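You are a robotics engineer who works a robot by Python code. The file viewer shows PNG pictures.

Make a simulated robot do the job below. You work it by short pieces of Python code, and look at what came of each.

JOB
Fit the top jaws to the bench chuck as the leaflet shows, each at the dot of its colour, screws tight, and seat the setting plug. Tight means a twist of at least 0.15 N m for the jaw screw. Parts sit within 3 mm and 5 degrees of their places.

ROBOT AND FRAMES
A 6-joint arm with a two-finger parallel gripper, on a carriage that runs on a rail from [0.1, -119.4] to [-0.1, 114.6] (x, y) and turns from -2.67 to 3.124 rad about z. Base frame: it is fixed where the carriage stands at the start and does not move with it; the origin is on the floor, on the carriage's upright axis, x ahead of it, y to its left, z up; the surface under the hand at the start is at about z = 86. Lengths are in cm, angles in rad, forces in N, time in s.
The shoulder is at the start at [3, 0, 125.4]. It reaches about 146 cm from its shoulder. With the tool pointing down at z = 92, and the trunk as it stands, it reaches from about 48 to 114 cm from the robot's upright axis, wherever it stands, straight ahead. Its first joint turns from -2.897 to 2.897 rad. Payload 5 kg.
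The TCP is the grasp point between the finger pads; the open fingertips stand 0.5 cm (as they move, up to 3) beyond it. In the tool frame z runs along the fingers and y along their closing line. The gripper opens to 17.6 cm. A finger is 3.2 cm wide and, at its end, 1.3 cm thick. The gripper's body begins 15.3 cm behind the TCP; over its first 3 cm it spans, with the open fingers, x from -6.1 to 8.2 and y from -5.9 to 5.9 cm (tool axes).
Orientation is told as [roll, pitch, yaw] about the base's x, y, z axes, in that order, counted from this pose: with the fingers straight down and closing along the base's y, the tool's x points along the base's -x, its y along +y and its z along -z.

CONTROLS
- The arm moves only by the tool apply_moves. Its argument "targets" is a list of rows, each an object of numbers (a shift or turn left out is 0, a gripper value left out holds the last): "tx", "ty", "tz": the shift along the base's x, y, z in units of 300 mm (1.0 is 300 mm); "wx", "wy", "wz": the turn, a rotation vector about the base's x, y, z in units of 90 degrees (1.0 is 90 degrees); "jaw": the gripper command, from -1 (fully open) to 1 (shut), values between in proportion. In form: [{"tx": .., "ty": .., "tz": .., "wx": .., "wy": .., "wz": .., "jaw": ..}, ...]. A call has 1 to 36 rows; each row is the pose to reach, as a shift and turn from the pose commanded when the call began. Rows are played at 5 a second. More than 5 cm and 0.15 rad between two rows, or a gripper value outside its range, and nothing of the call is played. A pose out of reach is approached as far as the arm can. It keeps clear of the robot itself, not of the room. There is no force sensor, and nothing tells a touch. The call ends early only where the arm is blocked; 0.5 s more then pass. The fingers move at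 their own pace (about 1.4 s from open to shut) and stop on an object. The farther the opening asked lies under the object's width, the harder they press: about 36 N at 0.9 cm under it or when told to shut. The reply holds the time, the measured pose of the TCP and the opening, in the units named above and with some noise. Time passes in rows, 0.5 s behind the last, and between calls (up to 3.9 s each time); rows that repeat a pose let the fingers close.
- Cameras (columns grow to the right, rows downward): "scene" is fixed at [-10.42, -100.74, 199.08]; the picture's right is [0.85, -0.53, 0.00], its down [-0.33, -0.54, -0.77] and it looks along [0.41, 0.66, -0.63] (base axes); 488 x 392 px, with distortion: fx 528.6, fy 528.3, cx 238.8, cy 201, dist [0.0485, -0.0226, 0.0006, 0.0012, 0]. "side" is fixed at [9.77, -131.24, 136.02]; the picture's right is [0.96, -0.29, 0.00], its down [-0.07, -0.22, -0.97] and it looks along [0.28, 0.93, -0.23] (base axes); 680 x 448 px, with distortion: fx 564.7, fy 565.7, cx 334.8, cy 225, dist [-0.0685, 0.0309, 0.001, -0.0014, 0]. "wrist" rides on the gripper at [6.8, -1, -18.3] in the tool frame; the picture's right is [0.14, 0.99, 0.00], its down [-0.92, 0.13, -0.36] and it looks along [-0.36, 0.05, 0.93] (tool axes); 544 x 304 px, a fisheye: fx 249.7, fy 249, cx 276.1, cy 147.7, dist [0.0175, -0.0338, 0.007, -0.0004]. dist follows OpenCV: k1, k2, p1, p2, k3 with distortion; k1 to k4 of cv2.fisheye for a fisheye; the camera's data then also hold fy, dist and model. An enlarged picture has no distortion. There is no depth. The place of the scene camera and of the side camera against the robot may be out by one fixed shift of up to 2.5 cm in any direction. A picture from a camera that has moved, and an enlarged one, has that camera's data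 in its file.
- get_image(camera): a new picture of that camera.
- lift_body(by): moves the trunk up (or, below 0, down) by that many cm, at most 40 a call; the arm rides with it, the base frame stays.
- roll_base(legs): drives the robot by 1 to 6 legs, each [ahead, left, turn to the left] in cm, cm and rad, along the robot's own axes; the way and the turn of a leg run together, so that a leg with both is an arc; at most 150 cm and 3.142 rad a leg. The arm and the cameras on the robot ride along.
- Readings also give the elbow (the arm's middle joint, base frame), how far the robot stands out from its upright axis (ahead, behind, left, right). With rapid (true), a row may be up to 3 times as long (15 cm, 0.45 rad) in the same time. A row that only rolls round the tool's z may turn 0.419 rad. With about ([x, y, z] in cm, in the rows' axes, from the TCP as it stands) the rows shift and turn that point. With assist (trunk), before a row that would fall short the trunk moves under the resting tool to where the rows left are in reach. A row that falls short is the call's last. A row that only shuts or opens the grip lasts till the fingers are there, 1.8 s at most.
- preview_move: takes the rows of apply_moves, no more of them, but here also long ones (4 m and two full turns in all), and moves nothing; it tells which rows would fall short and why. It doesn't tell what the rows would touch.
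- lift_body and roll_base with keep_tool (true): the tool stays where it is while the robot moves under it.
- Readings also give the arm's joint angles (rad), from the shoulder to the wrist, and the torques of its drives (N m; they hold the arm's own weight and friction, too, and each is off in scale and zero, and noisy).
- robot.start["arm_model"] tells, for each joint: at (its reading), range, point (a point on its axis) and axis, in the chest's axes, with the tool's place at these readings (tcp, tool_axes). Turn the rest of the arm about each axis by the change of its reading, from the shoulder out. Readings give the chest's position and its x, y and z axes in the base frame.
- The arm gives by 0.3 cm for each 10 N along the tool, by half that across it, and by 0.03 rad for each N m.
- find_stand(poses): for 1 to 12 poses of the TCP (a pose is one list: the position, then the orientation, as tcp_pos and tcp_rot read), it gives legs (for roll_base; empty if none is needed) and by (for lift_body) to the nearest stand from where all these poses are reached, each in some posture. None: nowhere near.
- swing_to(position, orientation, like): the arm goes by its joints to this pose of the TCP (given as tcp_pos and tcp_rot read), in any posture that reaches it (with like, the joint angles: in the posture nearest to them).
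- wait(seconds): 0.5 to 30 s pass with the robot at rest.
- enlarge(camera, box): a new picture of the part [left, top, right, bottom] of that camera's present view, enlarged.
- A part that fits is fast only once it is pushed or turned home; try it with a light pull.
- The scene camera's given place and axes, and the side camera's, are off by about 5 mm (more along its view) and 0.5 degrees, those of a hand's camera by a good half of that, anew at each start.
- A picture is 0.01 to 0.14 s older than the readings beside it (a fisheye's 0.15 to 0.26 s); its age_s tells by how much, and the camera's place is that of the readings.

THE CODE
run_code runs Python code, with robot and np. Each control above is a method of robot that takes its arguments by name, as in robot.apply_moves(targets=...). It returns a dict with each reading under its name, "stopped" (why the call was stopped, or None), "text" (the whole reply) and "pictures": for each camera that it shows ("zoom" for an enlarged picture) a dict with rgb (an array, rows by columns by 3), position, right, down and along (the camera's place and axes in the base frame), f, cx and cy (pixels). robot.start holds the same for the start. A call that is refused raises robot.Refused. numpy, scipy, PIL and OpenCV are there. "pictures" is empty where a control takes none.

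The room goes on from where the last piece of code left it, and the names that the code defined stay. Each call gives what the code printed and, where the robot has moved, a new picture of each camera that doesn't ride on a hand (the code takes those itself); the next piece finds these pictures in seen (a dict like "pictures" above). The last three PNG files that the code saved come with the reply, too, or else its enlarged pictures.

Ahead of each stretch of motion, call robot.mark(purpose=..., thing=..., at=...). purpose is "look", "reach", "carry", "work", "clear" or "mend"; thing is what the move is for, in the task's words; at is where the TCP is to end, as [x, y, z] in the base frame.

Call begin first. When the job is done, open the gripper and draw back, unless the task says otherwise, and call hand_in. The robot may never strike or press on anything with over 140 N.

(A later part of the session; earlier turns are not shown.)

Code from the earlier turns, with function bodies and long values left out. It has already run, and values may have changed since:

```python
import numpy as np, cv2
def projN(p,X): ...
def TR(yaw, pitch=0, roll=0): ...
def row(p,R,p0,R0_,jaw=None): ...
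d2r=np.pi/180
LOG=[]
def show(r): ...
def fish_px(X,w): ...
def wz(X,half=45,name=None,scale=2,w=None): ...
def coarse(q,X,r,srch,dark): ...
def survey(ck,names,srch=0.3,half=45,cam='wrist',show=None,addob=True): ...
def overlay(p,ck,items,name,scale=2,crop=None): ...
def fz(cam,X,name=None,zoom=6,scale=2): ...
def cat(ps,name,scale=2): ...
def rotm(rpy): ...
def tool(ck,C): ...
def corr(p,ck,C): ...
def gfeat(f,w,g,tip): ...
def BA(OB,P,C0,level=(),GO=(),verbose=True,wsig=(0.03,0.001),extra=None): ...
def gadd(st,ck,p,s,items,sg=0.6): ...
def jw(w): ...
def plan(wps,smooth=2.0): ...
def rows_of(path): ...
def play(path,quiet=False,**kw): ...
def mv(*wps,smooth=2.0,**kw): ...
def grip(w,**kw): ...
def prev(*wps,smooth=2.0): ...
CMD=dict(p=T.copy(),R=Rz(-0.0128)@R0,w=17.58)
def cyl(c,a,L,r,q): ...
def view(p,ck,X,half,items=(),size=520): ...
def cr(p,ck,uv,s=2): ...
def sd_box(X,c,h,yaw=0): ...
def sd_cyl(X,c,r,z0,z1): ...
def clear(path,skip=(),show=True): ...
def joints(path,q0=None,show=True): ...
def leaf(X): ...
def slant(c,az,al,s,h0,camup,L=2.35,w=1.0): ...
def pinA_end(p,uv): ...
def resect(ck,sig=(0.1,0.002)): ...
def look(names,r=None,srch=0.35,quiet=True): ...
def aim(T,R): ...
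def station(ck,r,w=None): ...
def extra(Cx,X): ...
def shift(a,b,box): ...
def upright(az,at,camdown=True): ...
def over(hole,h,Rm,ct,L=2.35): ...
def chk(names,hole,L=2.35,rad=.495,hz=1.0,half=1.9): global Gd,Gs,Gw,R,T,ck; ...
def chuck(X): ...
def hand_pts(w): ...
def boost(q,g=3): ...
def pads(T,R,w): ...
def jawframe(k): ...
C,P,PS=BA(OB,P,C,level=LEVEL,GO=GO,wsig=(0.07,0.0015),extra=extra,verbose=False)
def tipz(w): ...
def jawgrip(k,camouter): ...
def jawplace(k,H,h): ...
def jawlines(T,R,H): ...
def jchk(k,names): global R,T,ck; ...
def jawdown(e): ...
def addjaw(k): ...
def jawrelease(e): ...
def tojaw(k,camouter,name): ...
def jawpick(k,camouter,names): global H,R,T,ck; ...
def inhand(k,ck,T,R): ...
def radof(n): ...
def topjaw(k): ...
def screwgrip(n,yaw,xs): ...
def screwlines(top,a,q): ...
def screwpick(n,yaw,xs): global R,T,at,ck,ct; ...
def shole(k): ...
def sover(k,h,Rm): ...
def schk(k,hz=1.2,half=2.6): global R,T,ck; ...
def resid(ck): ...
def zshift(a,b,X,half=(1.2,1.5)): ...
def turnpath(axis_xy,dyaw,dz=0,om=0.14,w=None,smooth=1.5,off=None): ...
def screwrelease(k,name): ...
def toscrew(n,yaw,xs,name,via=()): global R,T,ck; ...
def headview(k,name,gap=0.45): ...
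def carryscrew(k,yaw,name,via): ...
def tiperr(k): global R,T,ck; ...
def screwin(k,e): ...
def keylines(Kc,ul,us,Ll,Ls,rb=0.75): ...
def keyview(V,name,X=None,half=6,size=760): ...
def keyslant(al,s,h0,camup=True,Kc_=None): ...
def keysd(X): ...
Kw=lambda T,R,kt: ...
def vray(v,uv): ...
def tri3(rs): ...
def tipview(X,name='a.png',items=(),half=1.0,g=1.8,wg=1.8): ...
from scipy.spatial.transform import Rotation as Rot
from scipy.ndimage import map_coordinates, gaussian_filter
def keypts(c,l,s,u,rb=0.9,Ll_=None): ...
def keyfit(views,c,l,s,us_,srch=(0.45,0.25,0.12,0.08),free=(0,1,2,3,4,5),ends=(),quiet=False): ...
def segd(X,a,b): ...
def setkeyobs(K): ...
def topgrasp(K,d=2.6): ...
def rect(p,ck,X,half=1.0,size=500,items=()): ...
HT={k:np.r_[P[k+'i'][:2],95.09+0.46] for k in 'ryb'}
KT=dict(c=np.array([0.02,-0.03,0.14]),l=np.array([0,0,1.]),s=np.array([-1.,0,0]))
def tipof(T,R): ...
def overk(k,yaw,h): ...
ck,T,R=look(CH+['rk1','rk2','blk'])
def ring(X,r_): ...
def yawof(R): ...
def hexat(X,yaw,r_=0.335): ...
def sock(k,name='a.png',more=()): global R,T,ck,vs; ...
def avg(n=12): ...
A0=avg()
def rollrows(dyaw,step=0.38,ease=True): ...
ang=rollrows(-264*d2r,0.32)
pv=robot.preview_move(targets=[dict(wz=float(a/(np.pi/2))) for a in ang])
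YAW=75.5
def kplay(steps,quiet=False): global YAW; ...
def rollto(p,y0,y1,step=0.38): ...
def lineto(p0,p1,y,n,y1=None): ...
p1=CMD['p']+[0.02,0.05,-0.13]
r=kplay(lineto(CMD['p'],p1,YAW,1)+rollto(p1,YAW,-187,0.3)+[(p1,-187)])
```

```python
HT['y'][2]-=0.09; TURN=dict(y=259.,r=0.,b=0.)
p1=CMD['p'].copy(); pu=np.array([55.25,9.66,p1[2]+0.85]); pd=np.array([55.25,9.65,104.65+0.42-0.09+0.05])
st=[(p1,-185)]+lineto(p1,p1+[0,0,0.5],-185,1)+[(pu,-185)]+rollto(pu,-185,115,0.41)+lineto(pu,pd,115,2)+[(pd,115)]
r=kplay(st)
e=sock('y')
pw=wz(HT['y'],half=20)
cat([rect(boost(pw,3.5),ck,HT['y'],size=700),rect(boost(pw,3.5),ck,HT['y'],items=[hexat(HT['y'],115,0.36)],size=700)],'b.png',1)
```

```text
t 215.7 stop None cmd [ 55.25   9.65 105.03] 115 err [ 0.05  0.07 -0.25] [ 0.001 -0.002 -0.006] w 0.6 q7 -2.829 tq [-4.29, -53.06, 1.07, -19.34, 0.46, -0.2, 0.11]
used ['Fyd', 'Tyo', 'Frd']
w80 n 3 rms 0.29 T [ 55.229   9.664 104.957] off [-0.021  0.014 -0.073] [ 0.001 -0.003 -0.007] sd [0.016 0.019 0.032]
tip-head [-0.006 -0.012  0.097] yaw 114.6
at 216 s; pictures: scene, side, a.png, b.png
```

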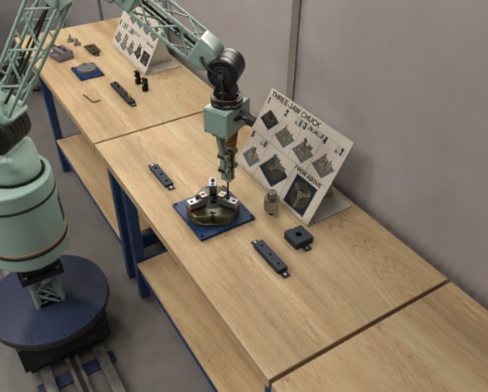

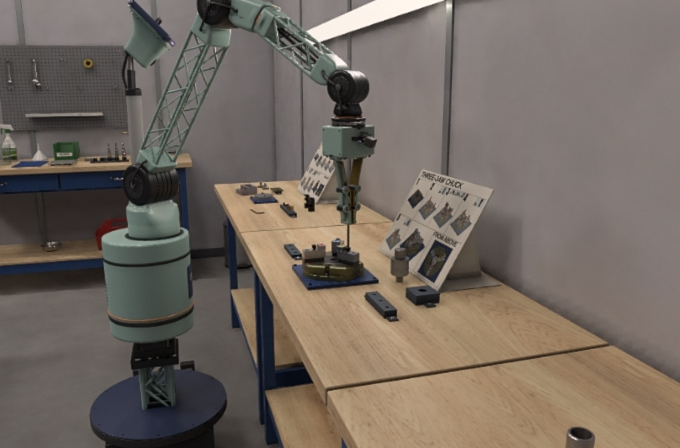

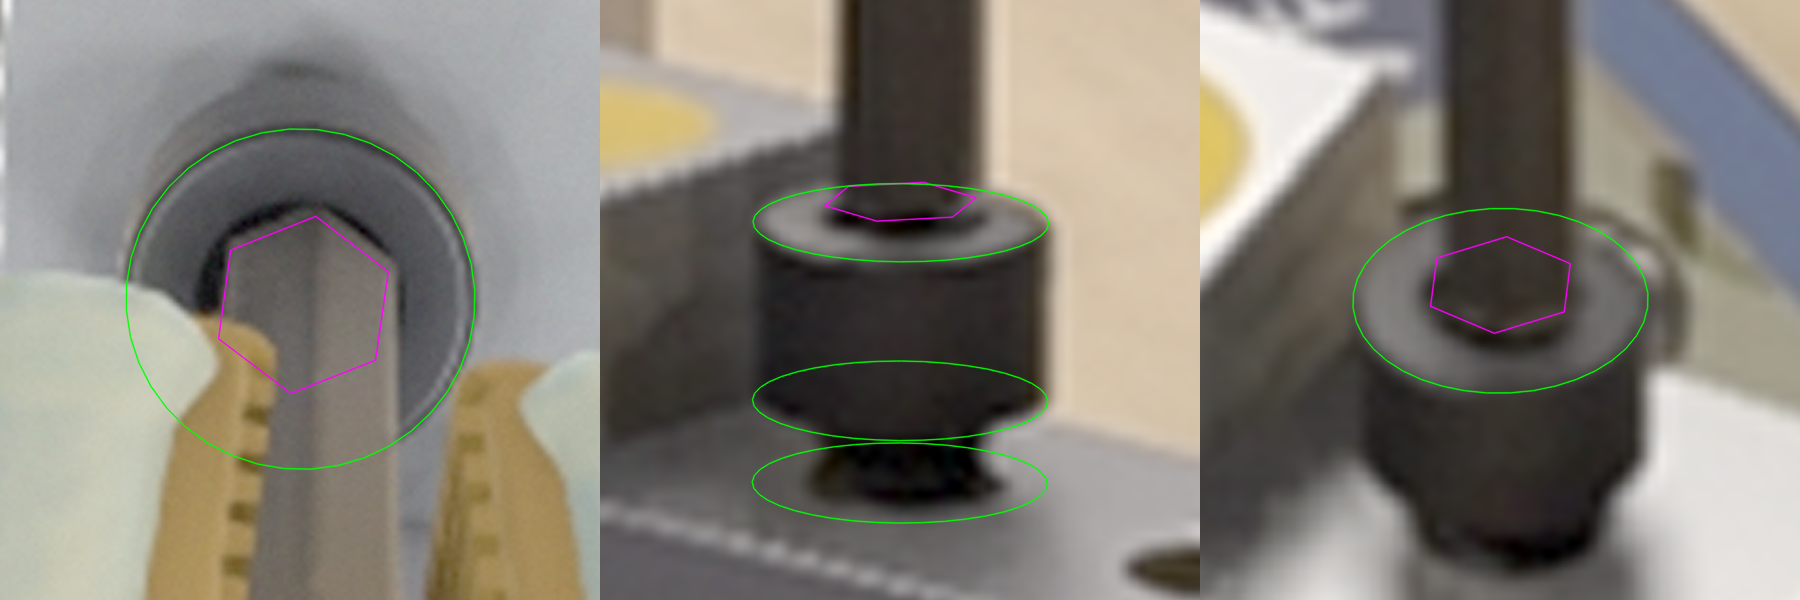

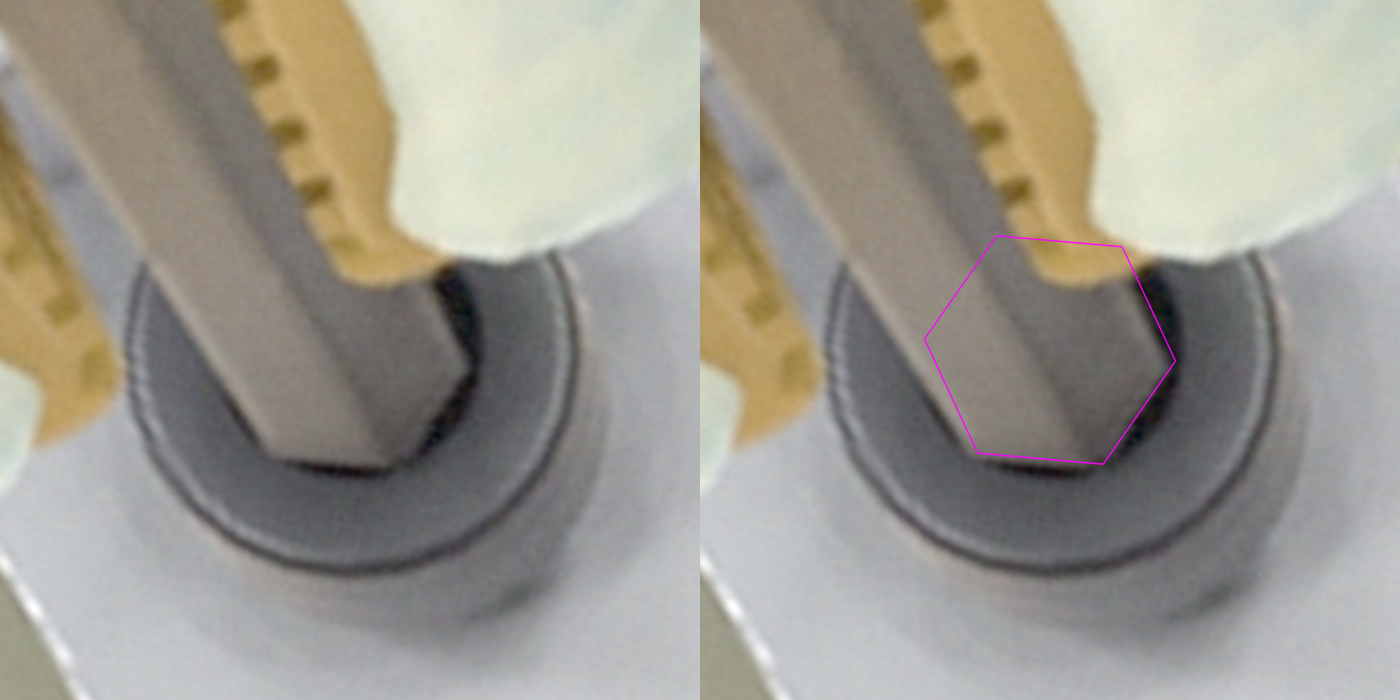

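```python
def handpic(): 
    X=CMD['p'].copy(); X[2]=105.; return fz('side',X),X
def handshift(a,b):
    """shift of the hand between two side zooms taken with the same box (cm right, cm up)"""
    (pa,X),(pb,_)=a,b; q=corr(pa,'side',C); u=projN(q,X+[0,0,-0.8]); sc=q['f']/((X-q['position'])@q['along'])
    ga,gb=[cv2.GaussianBlur(p['rgb'].astype(np.float32)[...,1]-0.8*p['rgb'].astype(np.float32)[...,0],(0,0),1.0) for p in(pa,pb)]
    x0,x1,y0,y1=[int(v) for v in(u[0]-2.4*sc,u[0]+2.4*sc,u[1]-2.6*sc,u[1]+2.6*sc)]; m=int(1.0*sc)
    M=cv2.matchTemplate(gb[y0-m:y1+m,x0-m:x1+m],ga[y0:y1,x0:x1],cv2.TM_CCOEFF_NORMED); j,i=np.unravel_index(M.argmax(),M.shape)
    f=lambda a,b,c:0.5*(a-c)/(a-2*b+c)
    return np.array([(i-m+f(M[j,i-1],M[j,i],M[j,i+1]))/sc,-(j-m+f(M[j-1,i],M[j,i],M[j+1,i]))/sc/0.975]),float(M.max())
def insert(dxy=(0,0),dz=0.45):
    a=handpic(); p0=CMD['p'].copy(); p1=p0+[dxy[0],dxy[1],-dz]
    kplay([(p0+[dxy[0],dxy[1],-0.1],YAW)]+lineto(p0+[dxy[0],dxy[1],-0.1],p1,YAW,2))
    b=(fz('side',a[1]),a[1]); s_,cc=handshift(a,b); print('hand moved',s_.round(3),round(cc,3)); return -s_[1]
d=insert((0.01,0.025),0.45)
if d>0.33:
    p1=CMD['p']+[0,0.03,-0.1]
    r=kplay([(p1,YAW)]+rollto(p1,YAW,-187,0.38)+[(p1,-187)])
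    HT['y'][2]-=0.104; TURN['y']+=300
e=sock('y',more=['rk1','rk2','blk'])
```

```text
t 216.4 stop None cmd [ 55.26   9.68 104.58] 115 err [0.11 0.04 0.16] [ 0.003 -0.001 -0.006] w 0.6 q7 -2.829 tq [-1.38, -52.07, 1.05, -22.59, 0.24, -0.18, 0.21]
hand moved [-0.007 -0.166] 0.985
used ['Fyd', 'Tyo', 'Frd', 'rk1']
w81 n 4 rms 0.48 T [ 55.25    9.656 104.804] off [-0.01  -0.019  0.224] [ 0.001 -0.002 -0.006] sd [0.015 0.016 0.019]
tip-head [ 0.005 -0.015 -0.056] yaw 114.7
at 216 s; pictures: scene, side, a.png
```

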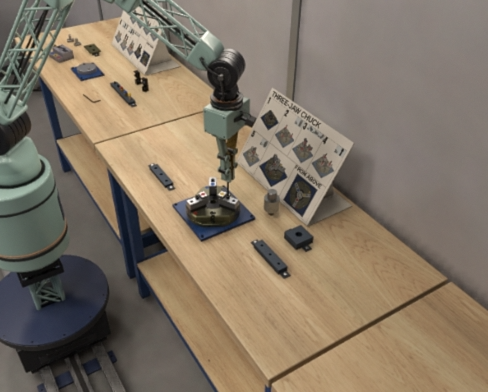

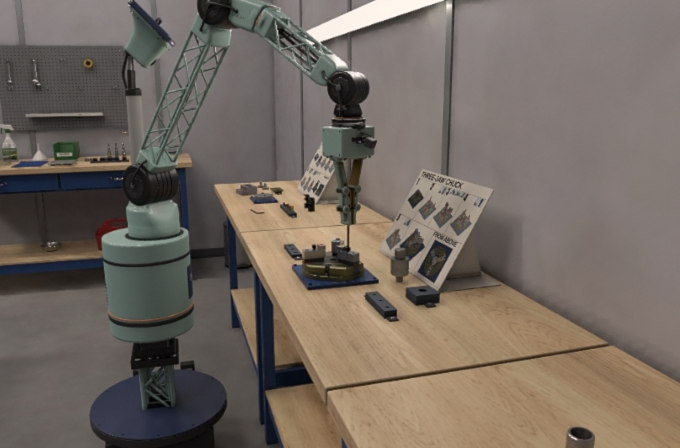

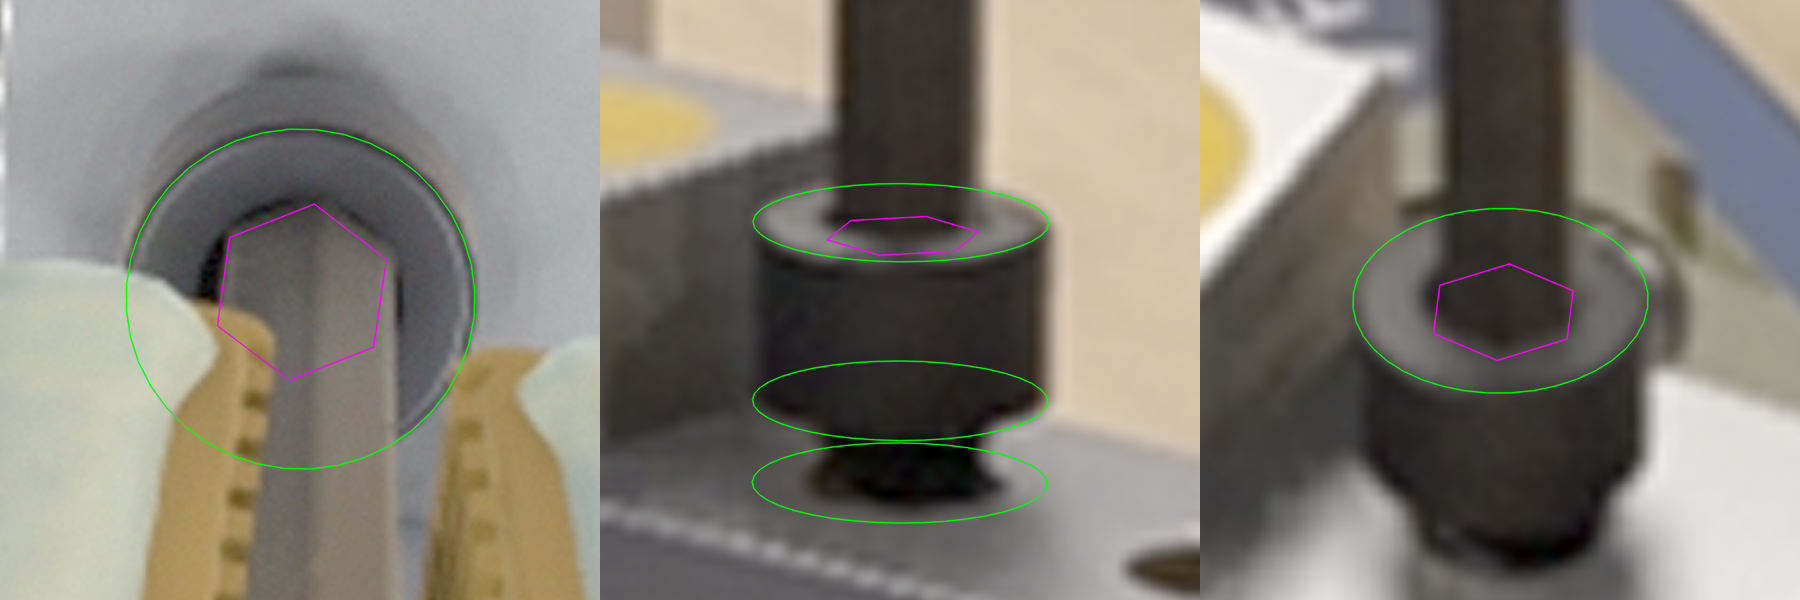

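```python
def wzavg(X,half=18,n=6):
    ps_=[wz(X,half=half) for _ in range(n)]; p=dict(ps_[0]); p['rgb']=np.mean([q['rgb'].astype(float) for q in ps_],0); return p
def gam(p,lo,hi):
    q=dict(p); q['rgb']=np.clip((p['rgb'].astype(float)-lo)/(hi-lo),0,1)**0.7*255; return q
pw=wzavg(HT['y'])
cat([rect(gam(pw,0,45),ck,HT['y'],half=0.7,size=800),rect(gam(pw,0,45),ck,HT['y'],half=0.7,items=[hexat(HT['y'],115,0.36)],size=800)],'b.png',1)
```

```text
at 216 s; pictures: b.png
```

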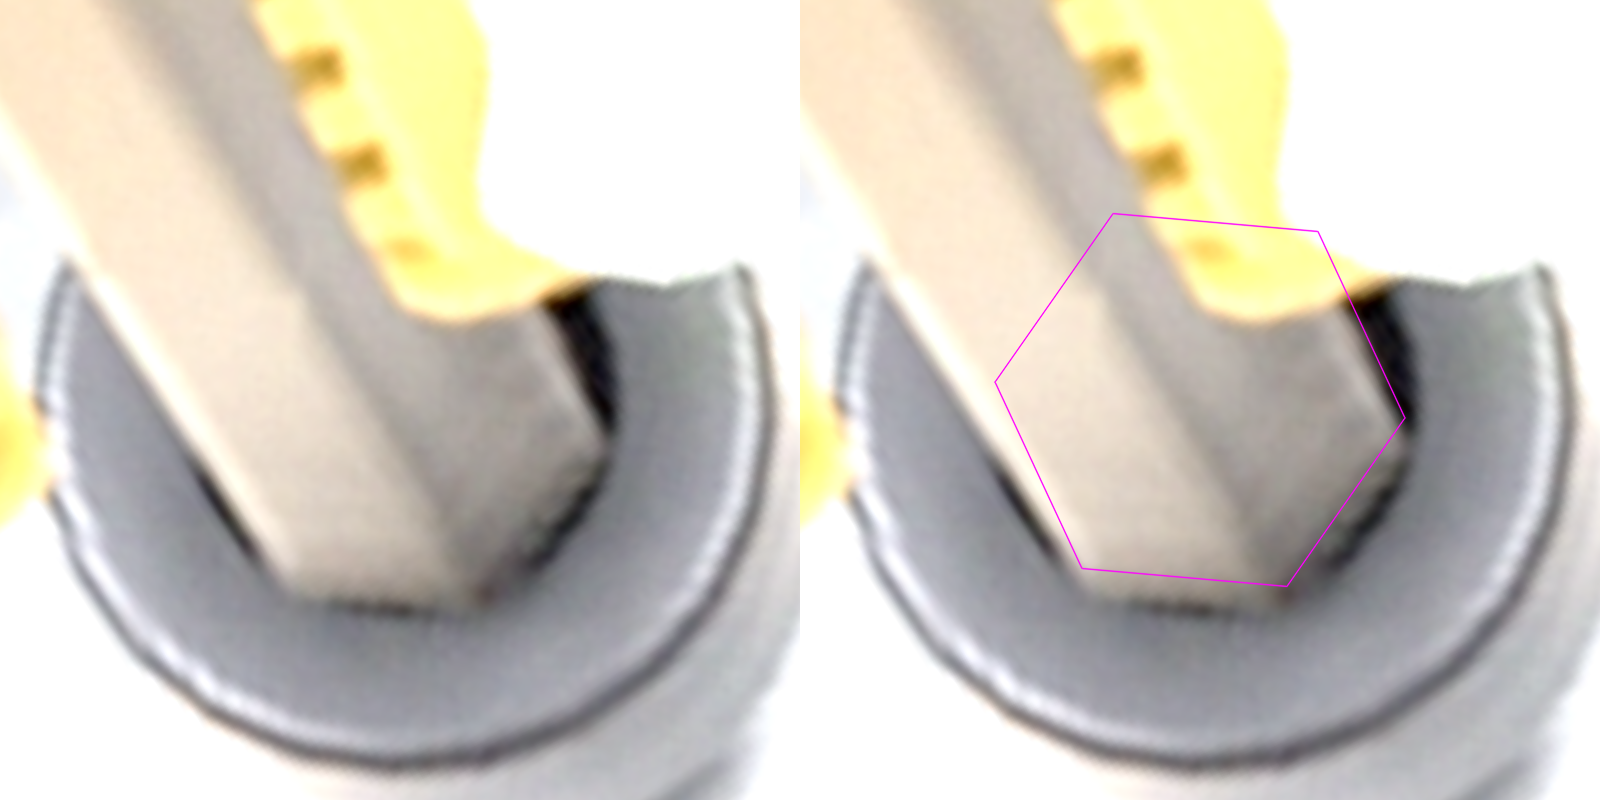

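```python
def settip(tt):
    tt=np.array(tt,float); KT['l']=(tt-KT['c'])/np.linalg.norm(tt-KT['c']); KT['s']=np.array([-1,0,KT['l'][0]]); KT['s']/=np.linalg.norm(KT['s'])
settip([0.005,-0.035,9.40])
a=handpic(); p0=CMD['p'].copy()
kplay([(p0+[0,0.03,0.22],YAW),(p0+[0,0.085,0.22],YAW),(p0+[0,0.085,0.12],YAW),(p0+[0,0.085,-0.05],YAW)])
s_,cc=handshift(a,(fz('side',a[1]),a[1])); print(s_,cc)
if -s_[1]>0.2:
    p1=CMD['p']+[0,-0.02,-0.08]
    r=kplay([(p1,YAW)]+rollto(p1,YAW,-187,0.38)+[(p1,-187)])
    HT['y'][2]-=0.104; TURN['y']+=300
e=sock('y',more=['rk1','rk2','blk'])
```

```text
t 217.4 stop None cmd [ 55.26   9.76 104.53] 115 err [0.06 0.03 0.11] [-0.003  0.002 -0.007] w 0.6 q7 -2.822 tq [-3.43, -51.4, 3.82, -17.7, 0.88, -0.12, 0.07]
[0.002 0.015] 0.9974529147148132
used ['Fyd', 'Tyo', 'Frd', 'rk1']
w82 n 4 rms 0.61 T [ 55.28    9.767 104.724] off [0.02  0.007 0.194] [-0.002  0.001 -0.006] sd [0.015 0.015 0.019]
tip-head [ 0.048  0.011 -0.136] yaw 114.6
at 217 s; pictures: scene, side, a.png
```

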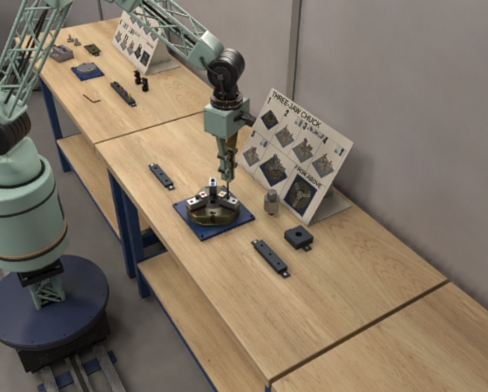

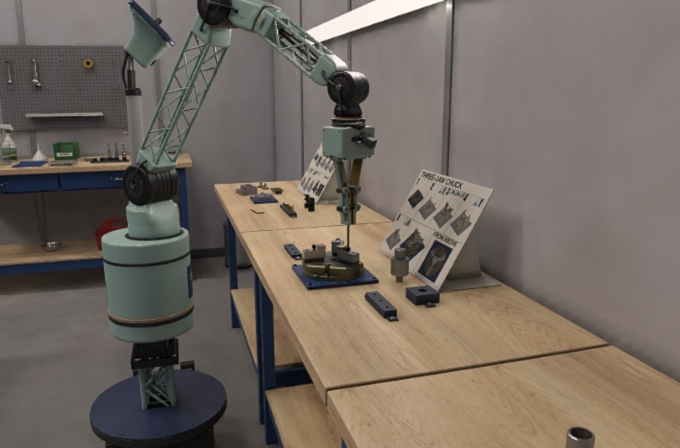

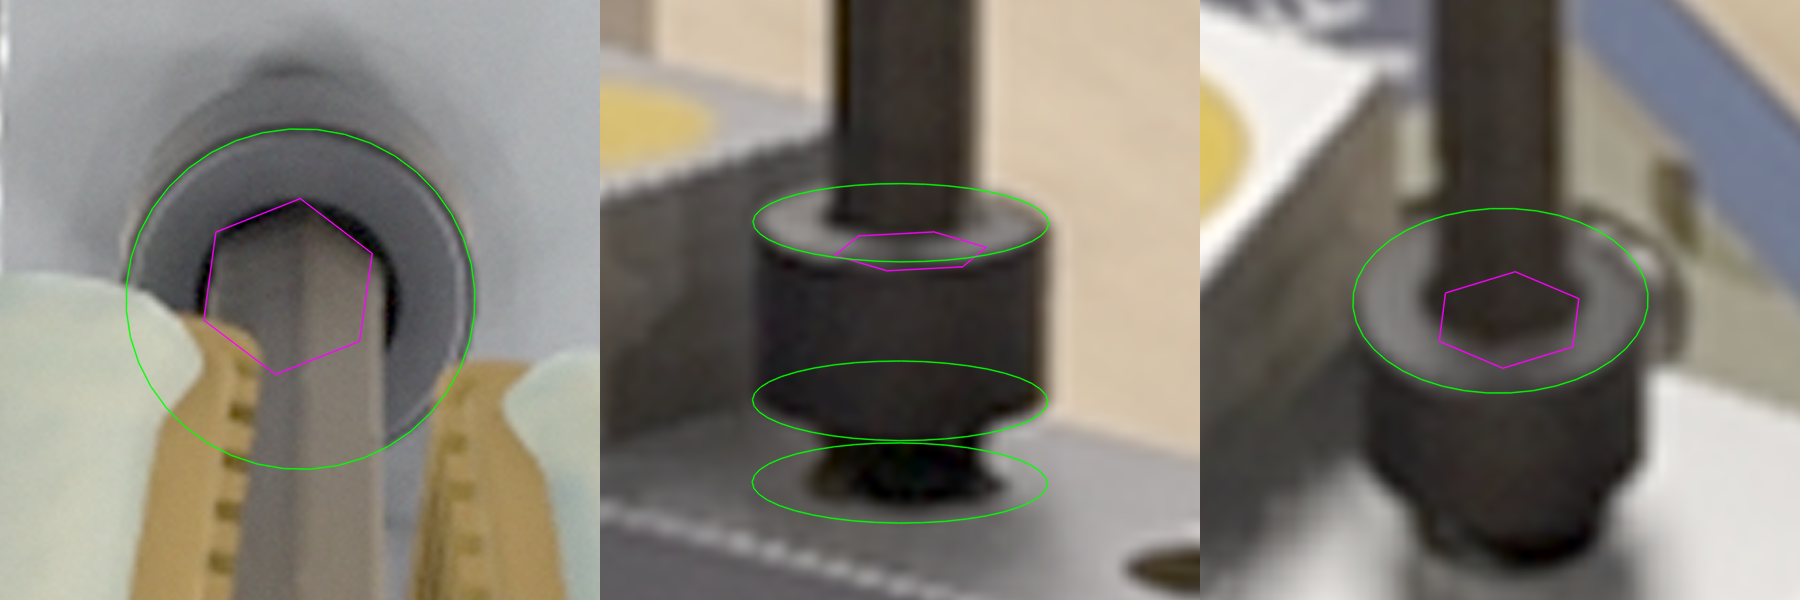

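```python
pw=wzavg(HT['y'])
cat([rect(gam(pw,0,45),ck,HT['y'],half=0.7,size=800),rect(gam(pw,0,20),ck,HT['y'],half=0.7,items=[hexat(HT['y'],115,0.345),ring(HT['y'],0.37)],size=800)],'b.png',1)
def fzavg(cam,X,n=8):
    ps_=[fz(cam,X) for _ in range(n)]; p=dict(ps_[0]); p['rgb']=np.mean([q['rgb'].astype(float) for q in ps_],0); return p
cat([view(gam(fzavg(c,HT['y']),5,70),c,HT['y'],0.9,[],700) for c in('side','scene')],'a.png',1)
```

```text
at 217 s; pictures: b.png, a.png
```

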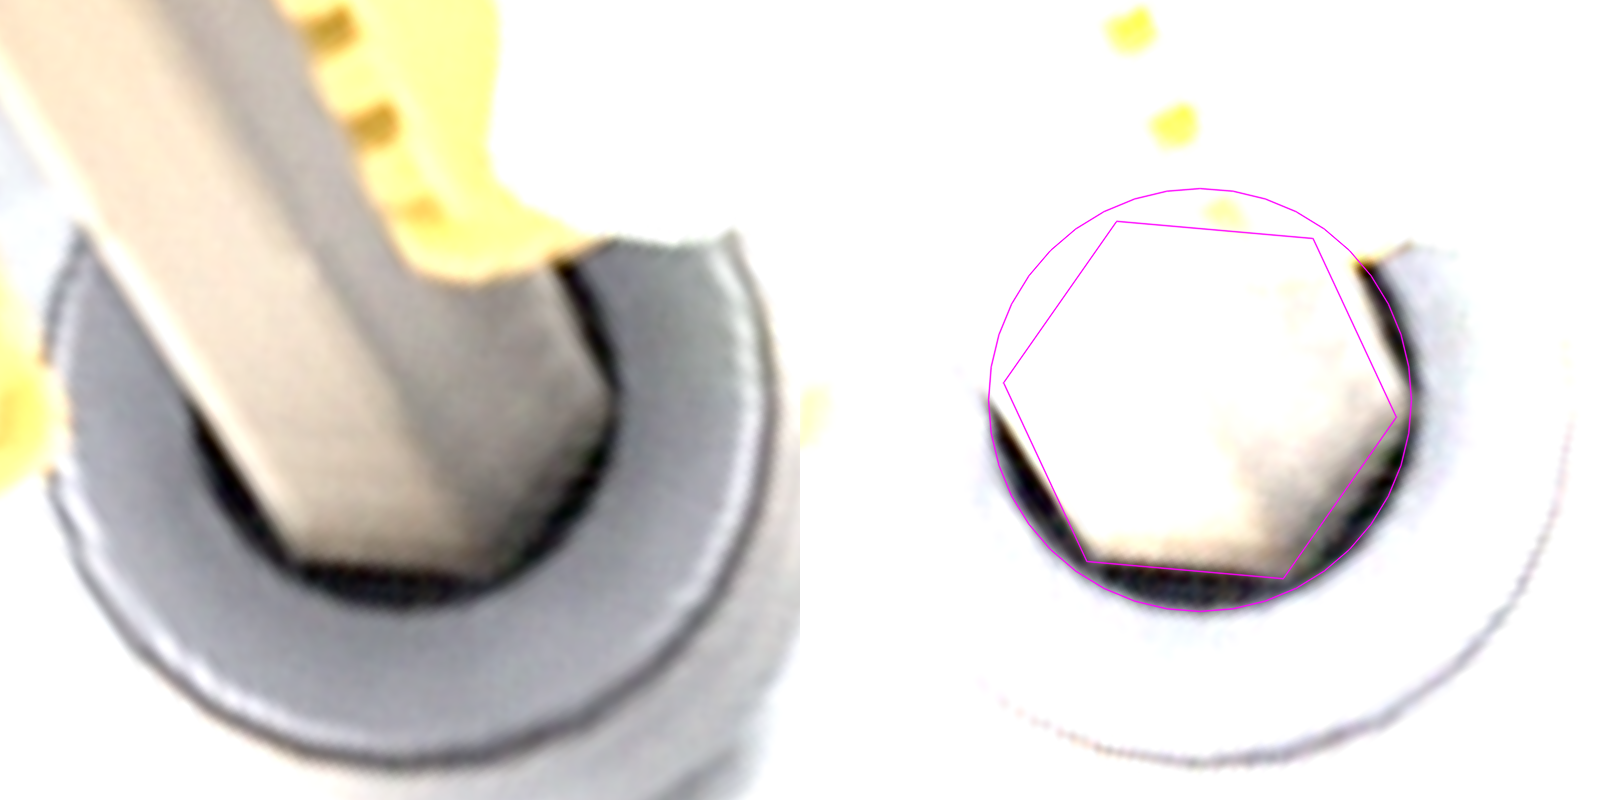

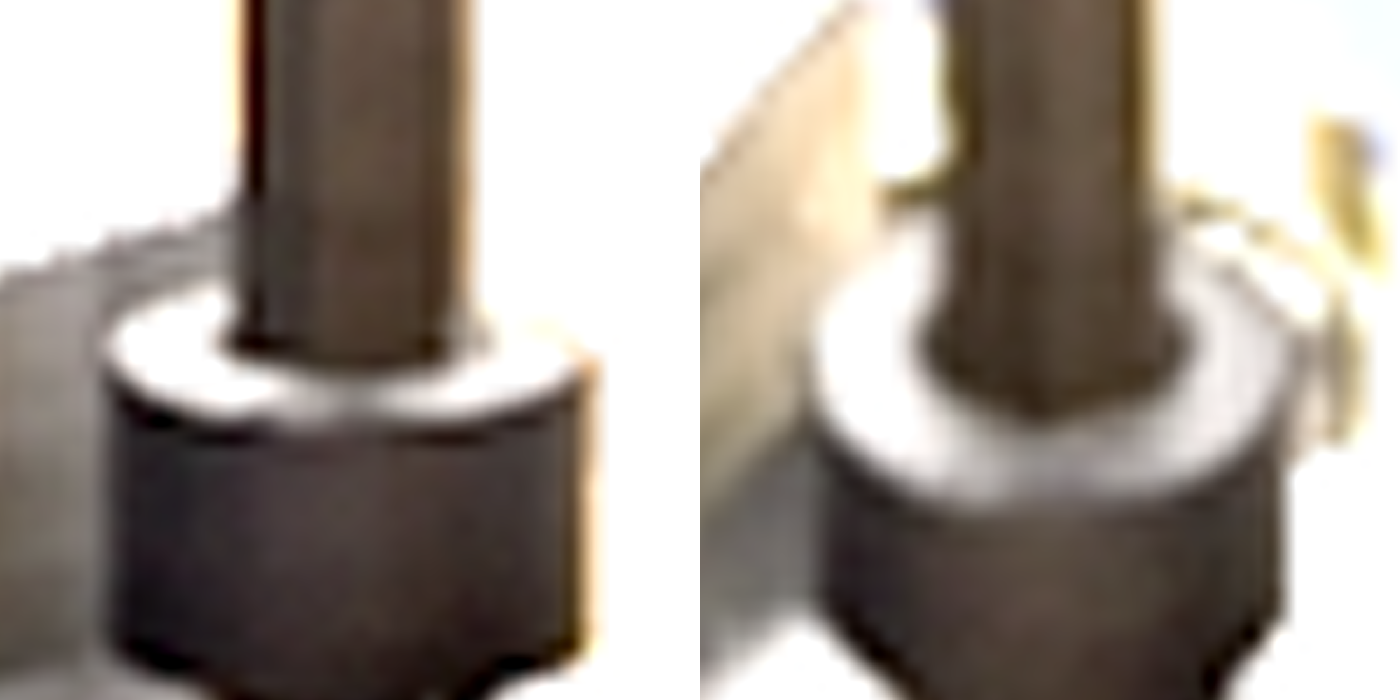

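```python
a=handpic(); p0=CMD['p'].copy(); pl=p0+[-0.01,-0.01,0.2]
kplay([(pl,116.5),(pl,118.5),(pl,120.5),(pl+[0,0,-0.05],122),(pl+[0,0,-0.12],120.5),(pl+[0,0,-0.2],119)])
s_,cc=handshift(a,(fz('side',a[1]),a[1])); print(s_,cc)
e=sock('y',more=['rk1','rk2','blk'])
pw=wzavg(HT['y'])
cat([rect(gam(pw,0,45),ck,HT['y'],half=0.7,size=800),rect(gam(pw,0,20),ck,HT['y'],half=0.7,items=[hexat(HT['y'],YAW,0.345),ring(HT['y'],0.37)],size=800)],'b.png',1)
```

```text
t 218.9 stop None cmd [ 55.25   9.75 104.53] 119 err [ 0.14 -0.04 -0.26] [-0.001  0.004 -0.001] w 0.6 q7 -2.896 tq [-2.85, -52.88, 1.8, -19.9, 0.59, -0.17, -0.1]
[ 0.118 -0.352] 0.9329583644866943
used ['Fyd', 'Tyo', 'rk1']
w83 n 3 rms 0.25 T [ 55.253   9.752 104.468] off [ 0.003  0.002 -0.062] [-0.001  0.001  0.019] sd [0.019 0.021 0.035]
tip-head [ 0.018  0.006 -0.392] yaw 120.1
at 219 s; pictures: scene, side, a.png, b.png
```

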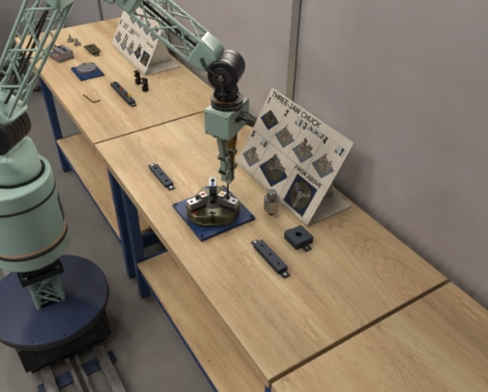

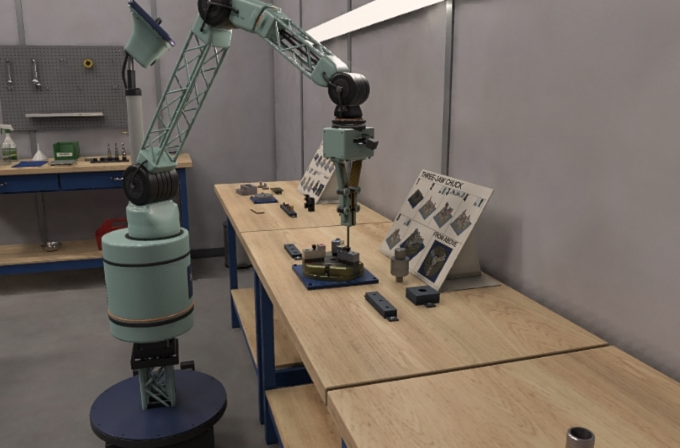

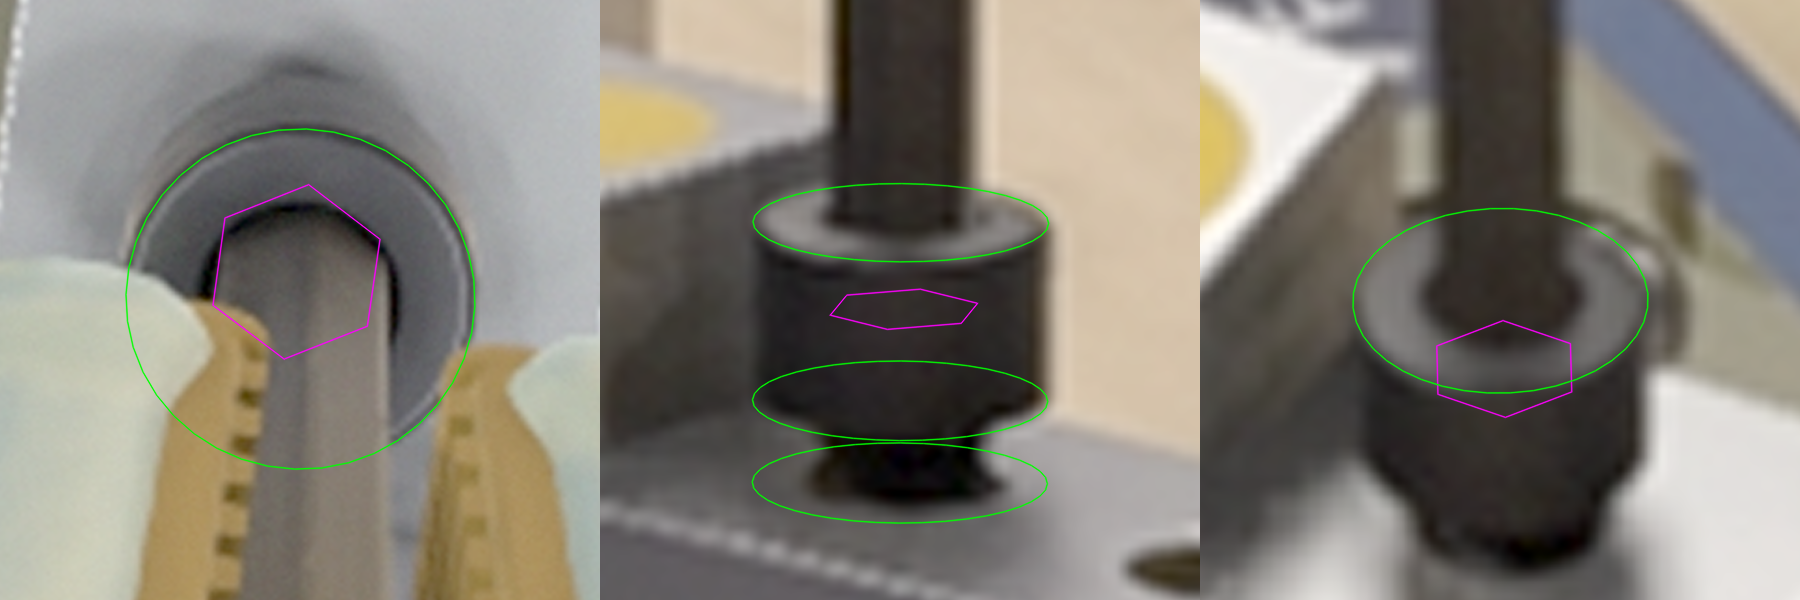

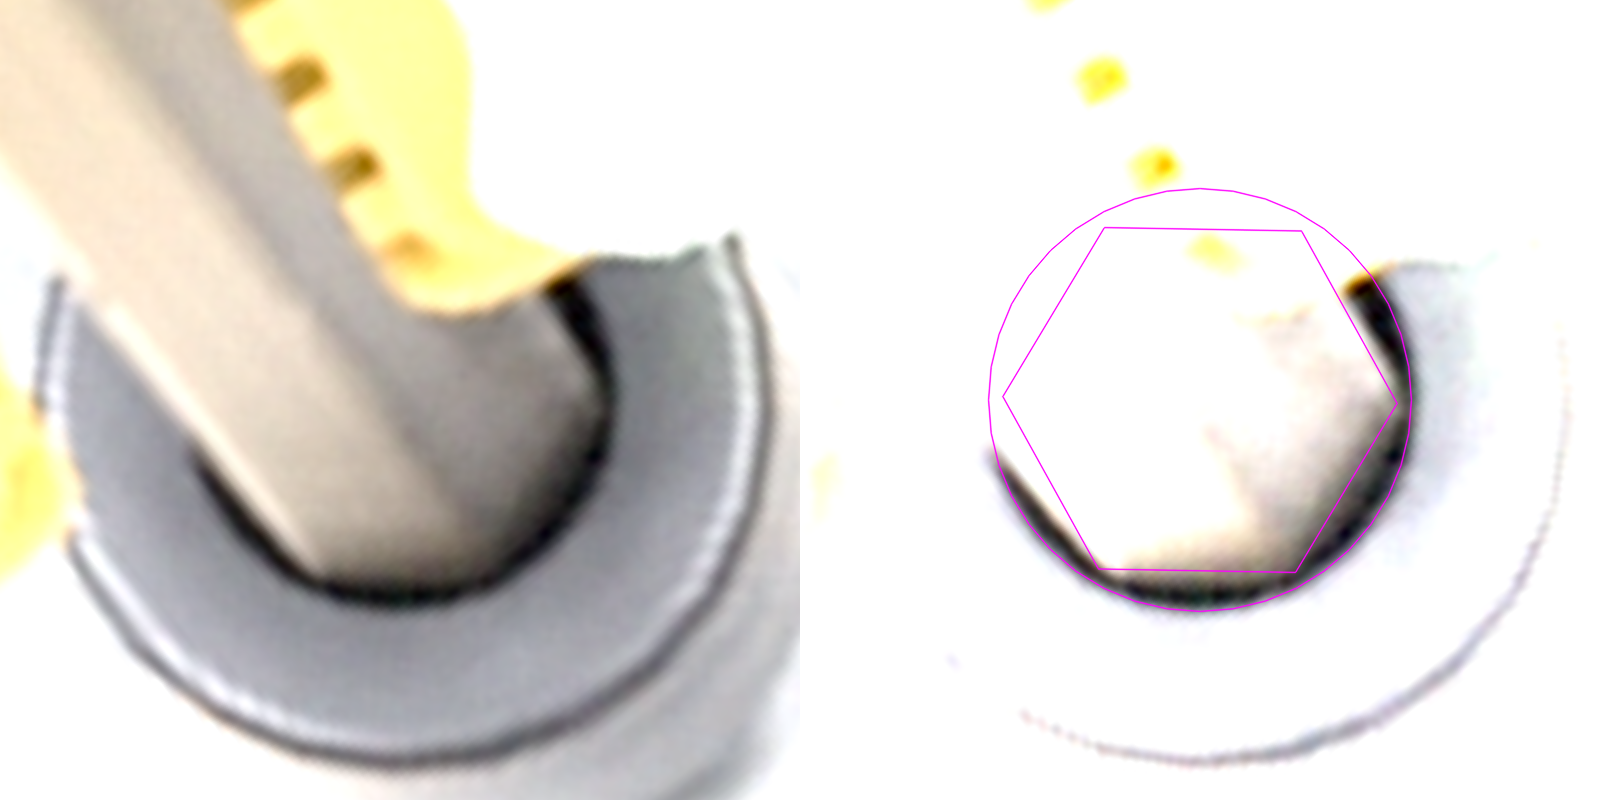

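```python
REF={}
def headz(k,ref=None):
    """sinking of the head against the saved reference picture, from the side camera"""
    X=np.r_[P[k+'i'][:2],95.2]; p=fzavg('side',X,4)
    if k not in REF: REF[k]=(p,HT[k][2]); return HT[k][2]
    p0,z0=REF[k]; q=corr(p,'side',C); rt=np.array([q['right'][0],q['right'][1],0]); rt/=np.linalg.norm(rt); fw=np.array([-rt[1],rt[0],0])
    def prof(p,z,zs):
        o=[]
        for a in d2r*np.arange(-50,51,10):
            W=np.r_[P[k+'i'][:2],0]+0.64*(rt*np.sin(a)-fw*np.cos(a))+np.outer(z+zs,[0,0,1]); u=projN(q,W); o.append(map_coordinates(p['rgb'].mean(2),[u[:,1],u[:,0]],order=3))
        return np.mean(o,0)
    zs=np.arange(-0.2,0.06,0.005); a=prof(p0,z0,zs); zz=np.arange(94.95,95.65,0.002)
    cs=[np.corrcoef(a,prof(p,z,zs))[0,1] if abs(z-HT[k][2])<0.15 else -1 for z in zz]; return zz[np.argmax(cs)]
headz('y')
def cycle(k,xy,yend,ynext,sink=0.104,deep=0.40):
    """one stroke, lift, roll back and re-entry"""
    p1=CMD['p']+[0,0,-0.08]; zin=CMD['p'][2]-sink
    kplay([(p1,YAW)]+rollto(p1,YAW,yend,0.4)+[(p1,yend+5),(p1+[0,0,0.45],yend+6)])
    pu=np.r_[xy,zin+0.85]
    kplay([(pu,YAW)]+rollto(pu,YAW,ynext,0.41)+[(np.r_[xy,zin+h],ynext) for h in(0.6,0.42,0.28,0.14,0)])
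IN=dict(y=(handpic(),CMD['p'][2]))
cycle('y',(55.245,9.745),-187,119.5); HT['y'][2]-=0.104; TURN['y']+=300
def entered(k):
    a,z0=IN[k]; s_,cc=handshift(a,(fz('side',a[1]),a[1])); lag=s_[1]-(CMD['p'][2]-z0); print('hand vs ref',s_.round(3),round(cc,3),'held up by',round(lag,3)); return lag
entered('y'); print('head',headz('y'),HT['y'][2])
e=sock('y',more=['rk1','rk2','blk'])
```

```text
t 223.4 stop None cmd [ 55.25   9.75 104.9 ] -181 err [ 0.14  0.19 -0.01] [0.001 0.005 0.003] w 0.6 q7 2.337 tq [-0.22, -53.53, 1.75, -20.11, 0.19, 0.26, 0.06]
t 228.6 stop None cmd [ 55.24   9.74 104.43] 119.5 err [-0.06 -0.11 -0.27] [ 0.001 -0.002 -0.002] w 0.6 q7 -2.911 tq [-0.68, -53.16, 3.0, -20.17, -0.07, -0.36, -0.02]
hand vs ref [-0.03  -0.165] 0.991 held up by -0.061
head 95.35799999999905 95.356
used ['Fyd', 'Tyo', 'rk1']
w84 n 3 rms 0.16 T [ 55.213   9.698 104.236] off [-0.032 -0.047 -0.19 ] [ 0.002 -0.002 -0.003] sd [0.018 0.02  0.034]
tip-head [ 0.007 -0.018 -0.52 ] yaw 119.3
at 229 s; pictures: scene, side, a.png
```

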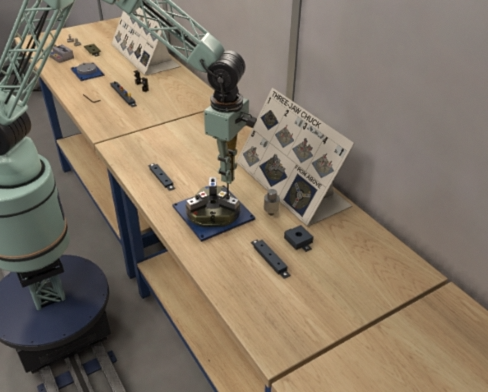

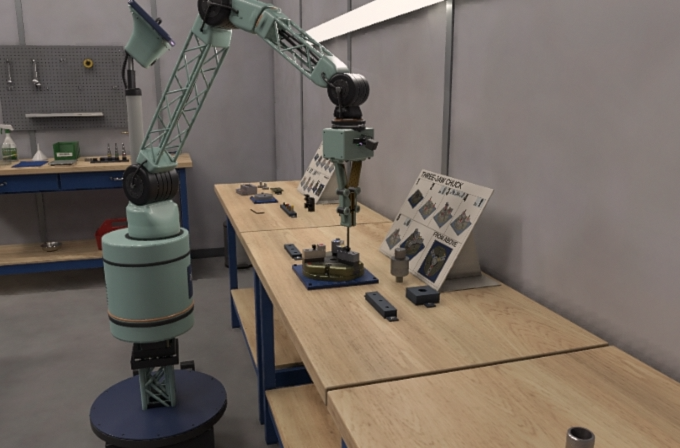

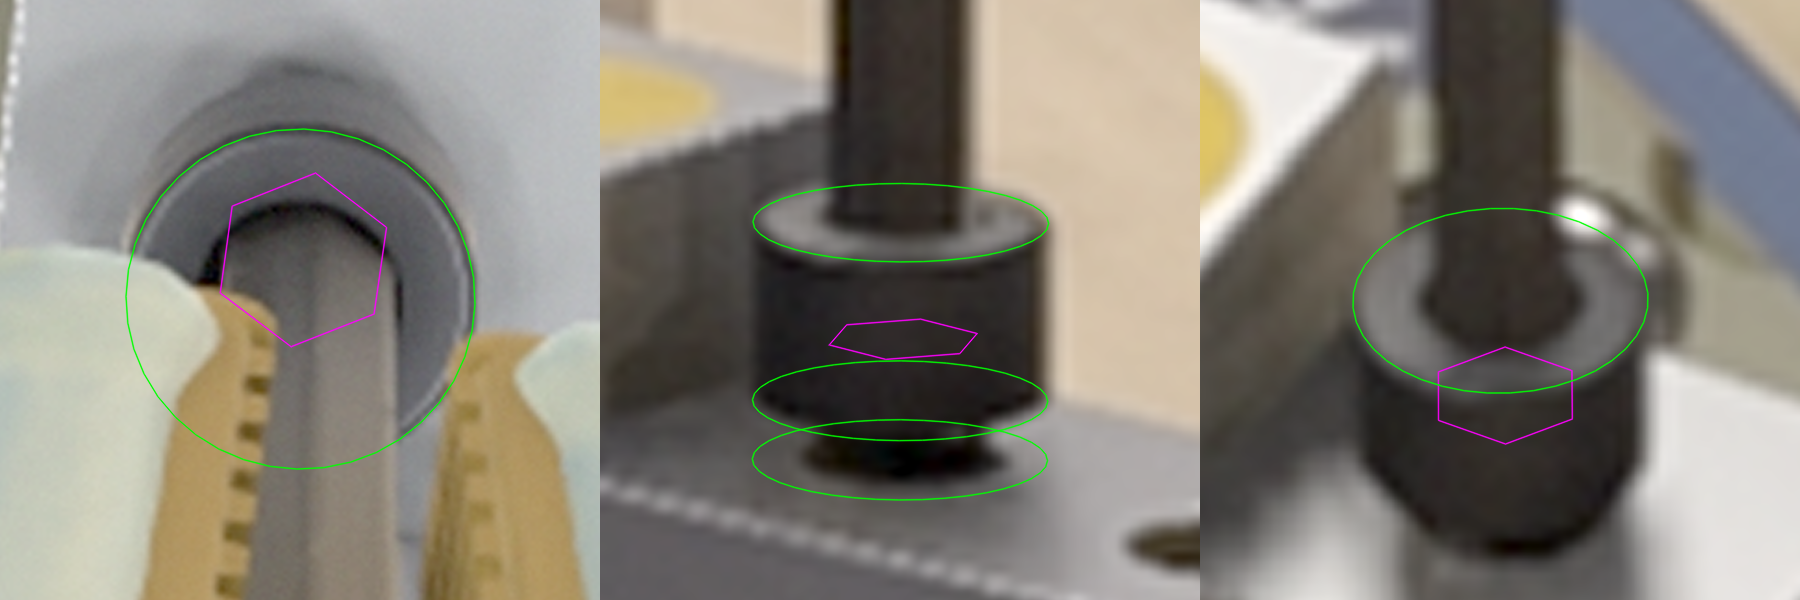

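```python
for i in range(2):
    cycle('y',(55.245,9.745),-187,119.5); HT['y'][2]-=0.104; TURN['y']+=300
    lag=entered('y'); hz=headz('y'); print('head',hz,HT['y'][2])
    if lag>0.12 or abs(hz-HT['y'][2])>0.03: break
e=sock('y',more=['rk1','rk2','blk'])
```

```text
t 233.2 stop None cmd [ 55.24   9.74 104.8 ] -181 err [ 0.08  0.04 -0.17] [ 0.001 -0.002  0.002] w 0.6 q7 2.33 tq [-2.5, -53.62, 2.13, -18.85, 0.23, 0.23, -0.07]
t 238.4 stop None cmd [ 55.24   9.74 104.32] 119.5 err [ 0.05  0.07 -0.18] [ 0.     0.    -0.004] w 0.6 q7 -2.906 tq [-0.75, -54.83, 2.69, -21.05, -0.01, -0.15, -0.17]
hand vs ref [-0.018 -0.165] 0.99 held up by 0.043
head 95.2539999999993 95.252
t 242.9 stop None cmd [ 55.24   9.74 104.69] -181 err [0.02 0.14 0.04] [-0.    -0.001 -0.001] w 0.6 q7 2.335 tq [-1.66, -52.95, 2.63, -18.85, 0.34, 0.19, 0.27]
t 247.8 stop None cmd [ 55.24   9.74 104.22] 119.5 err [ 0.1   0.04 -0.1 ] [-0.002 -0.    -0.007] w 0.6 q7 -2.901 tq [-2.51, -54.13, 2.67, -20.04, 0.66, -0.05, -0.15]
hand vs ref [-0.076 -0.151] 0.99 held up by 0.161
head 95.14799999999954 95.148
used ['Fyd', 'Tyo', 'rk1']
w85 n 3 rms 0.65 T [ 55.225   9.796 104.292] off [-0.02   0.051  0.074] [-0.004 -0.002 -0.006] sd [0.023 0.022 0.037]
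tip-head [ 0.016  0.023 -0.255] yaw 119.2
at 248 s; pictures: scene, side, a.png
```

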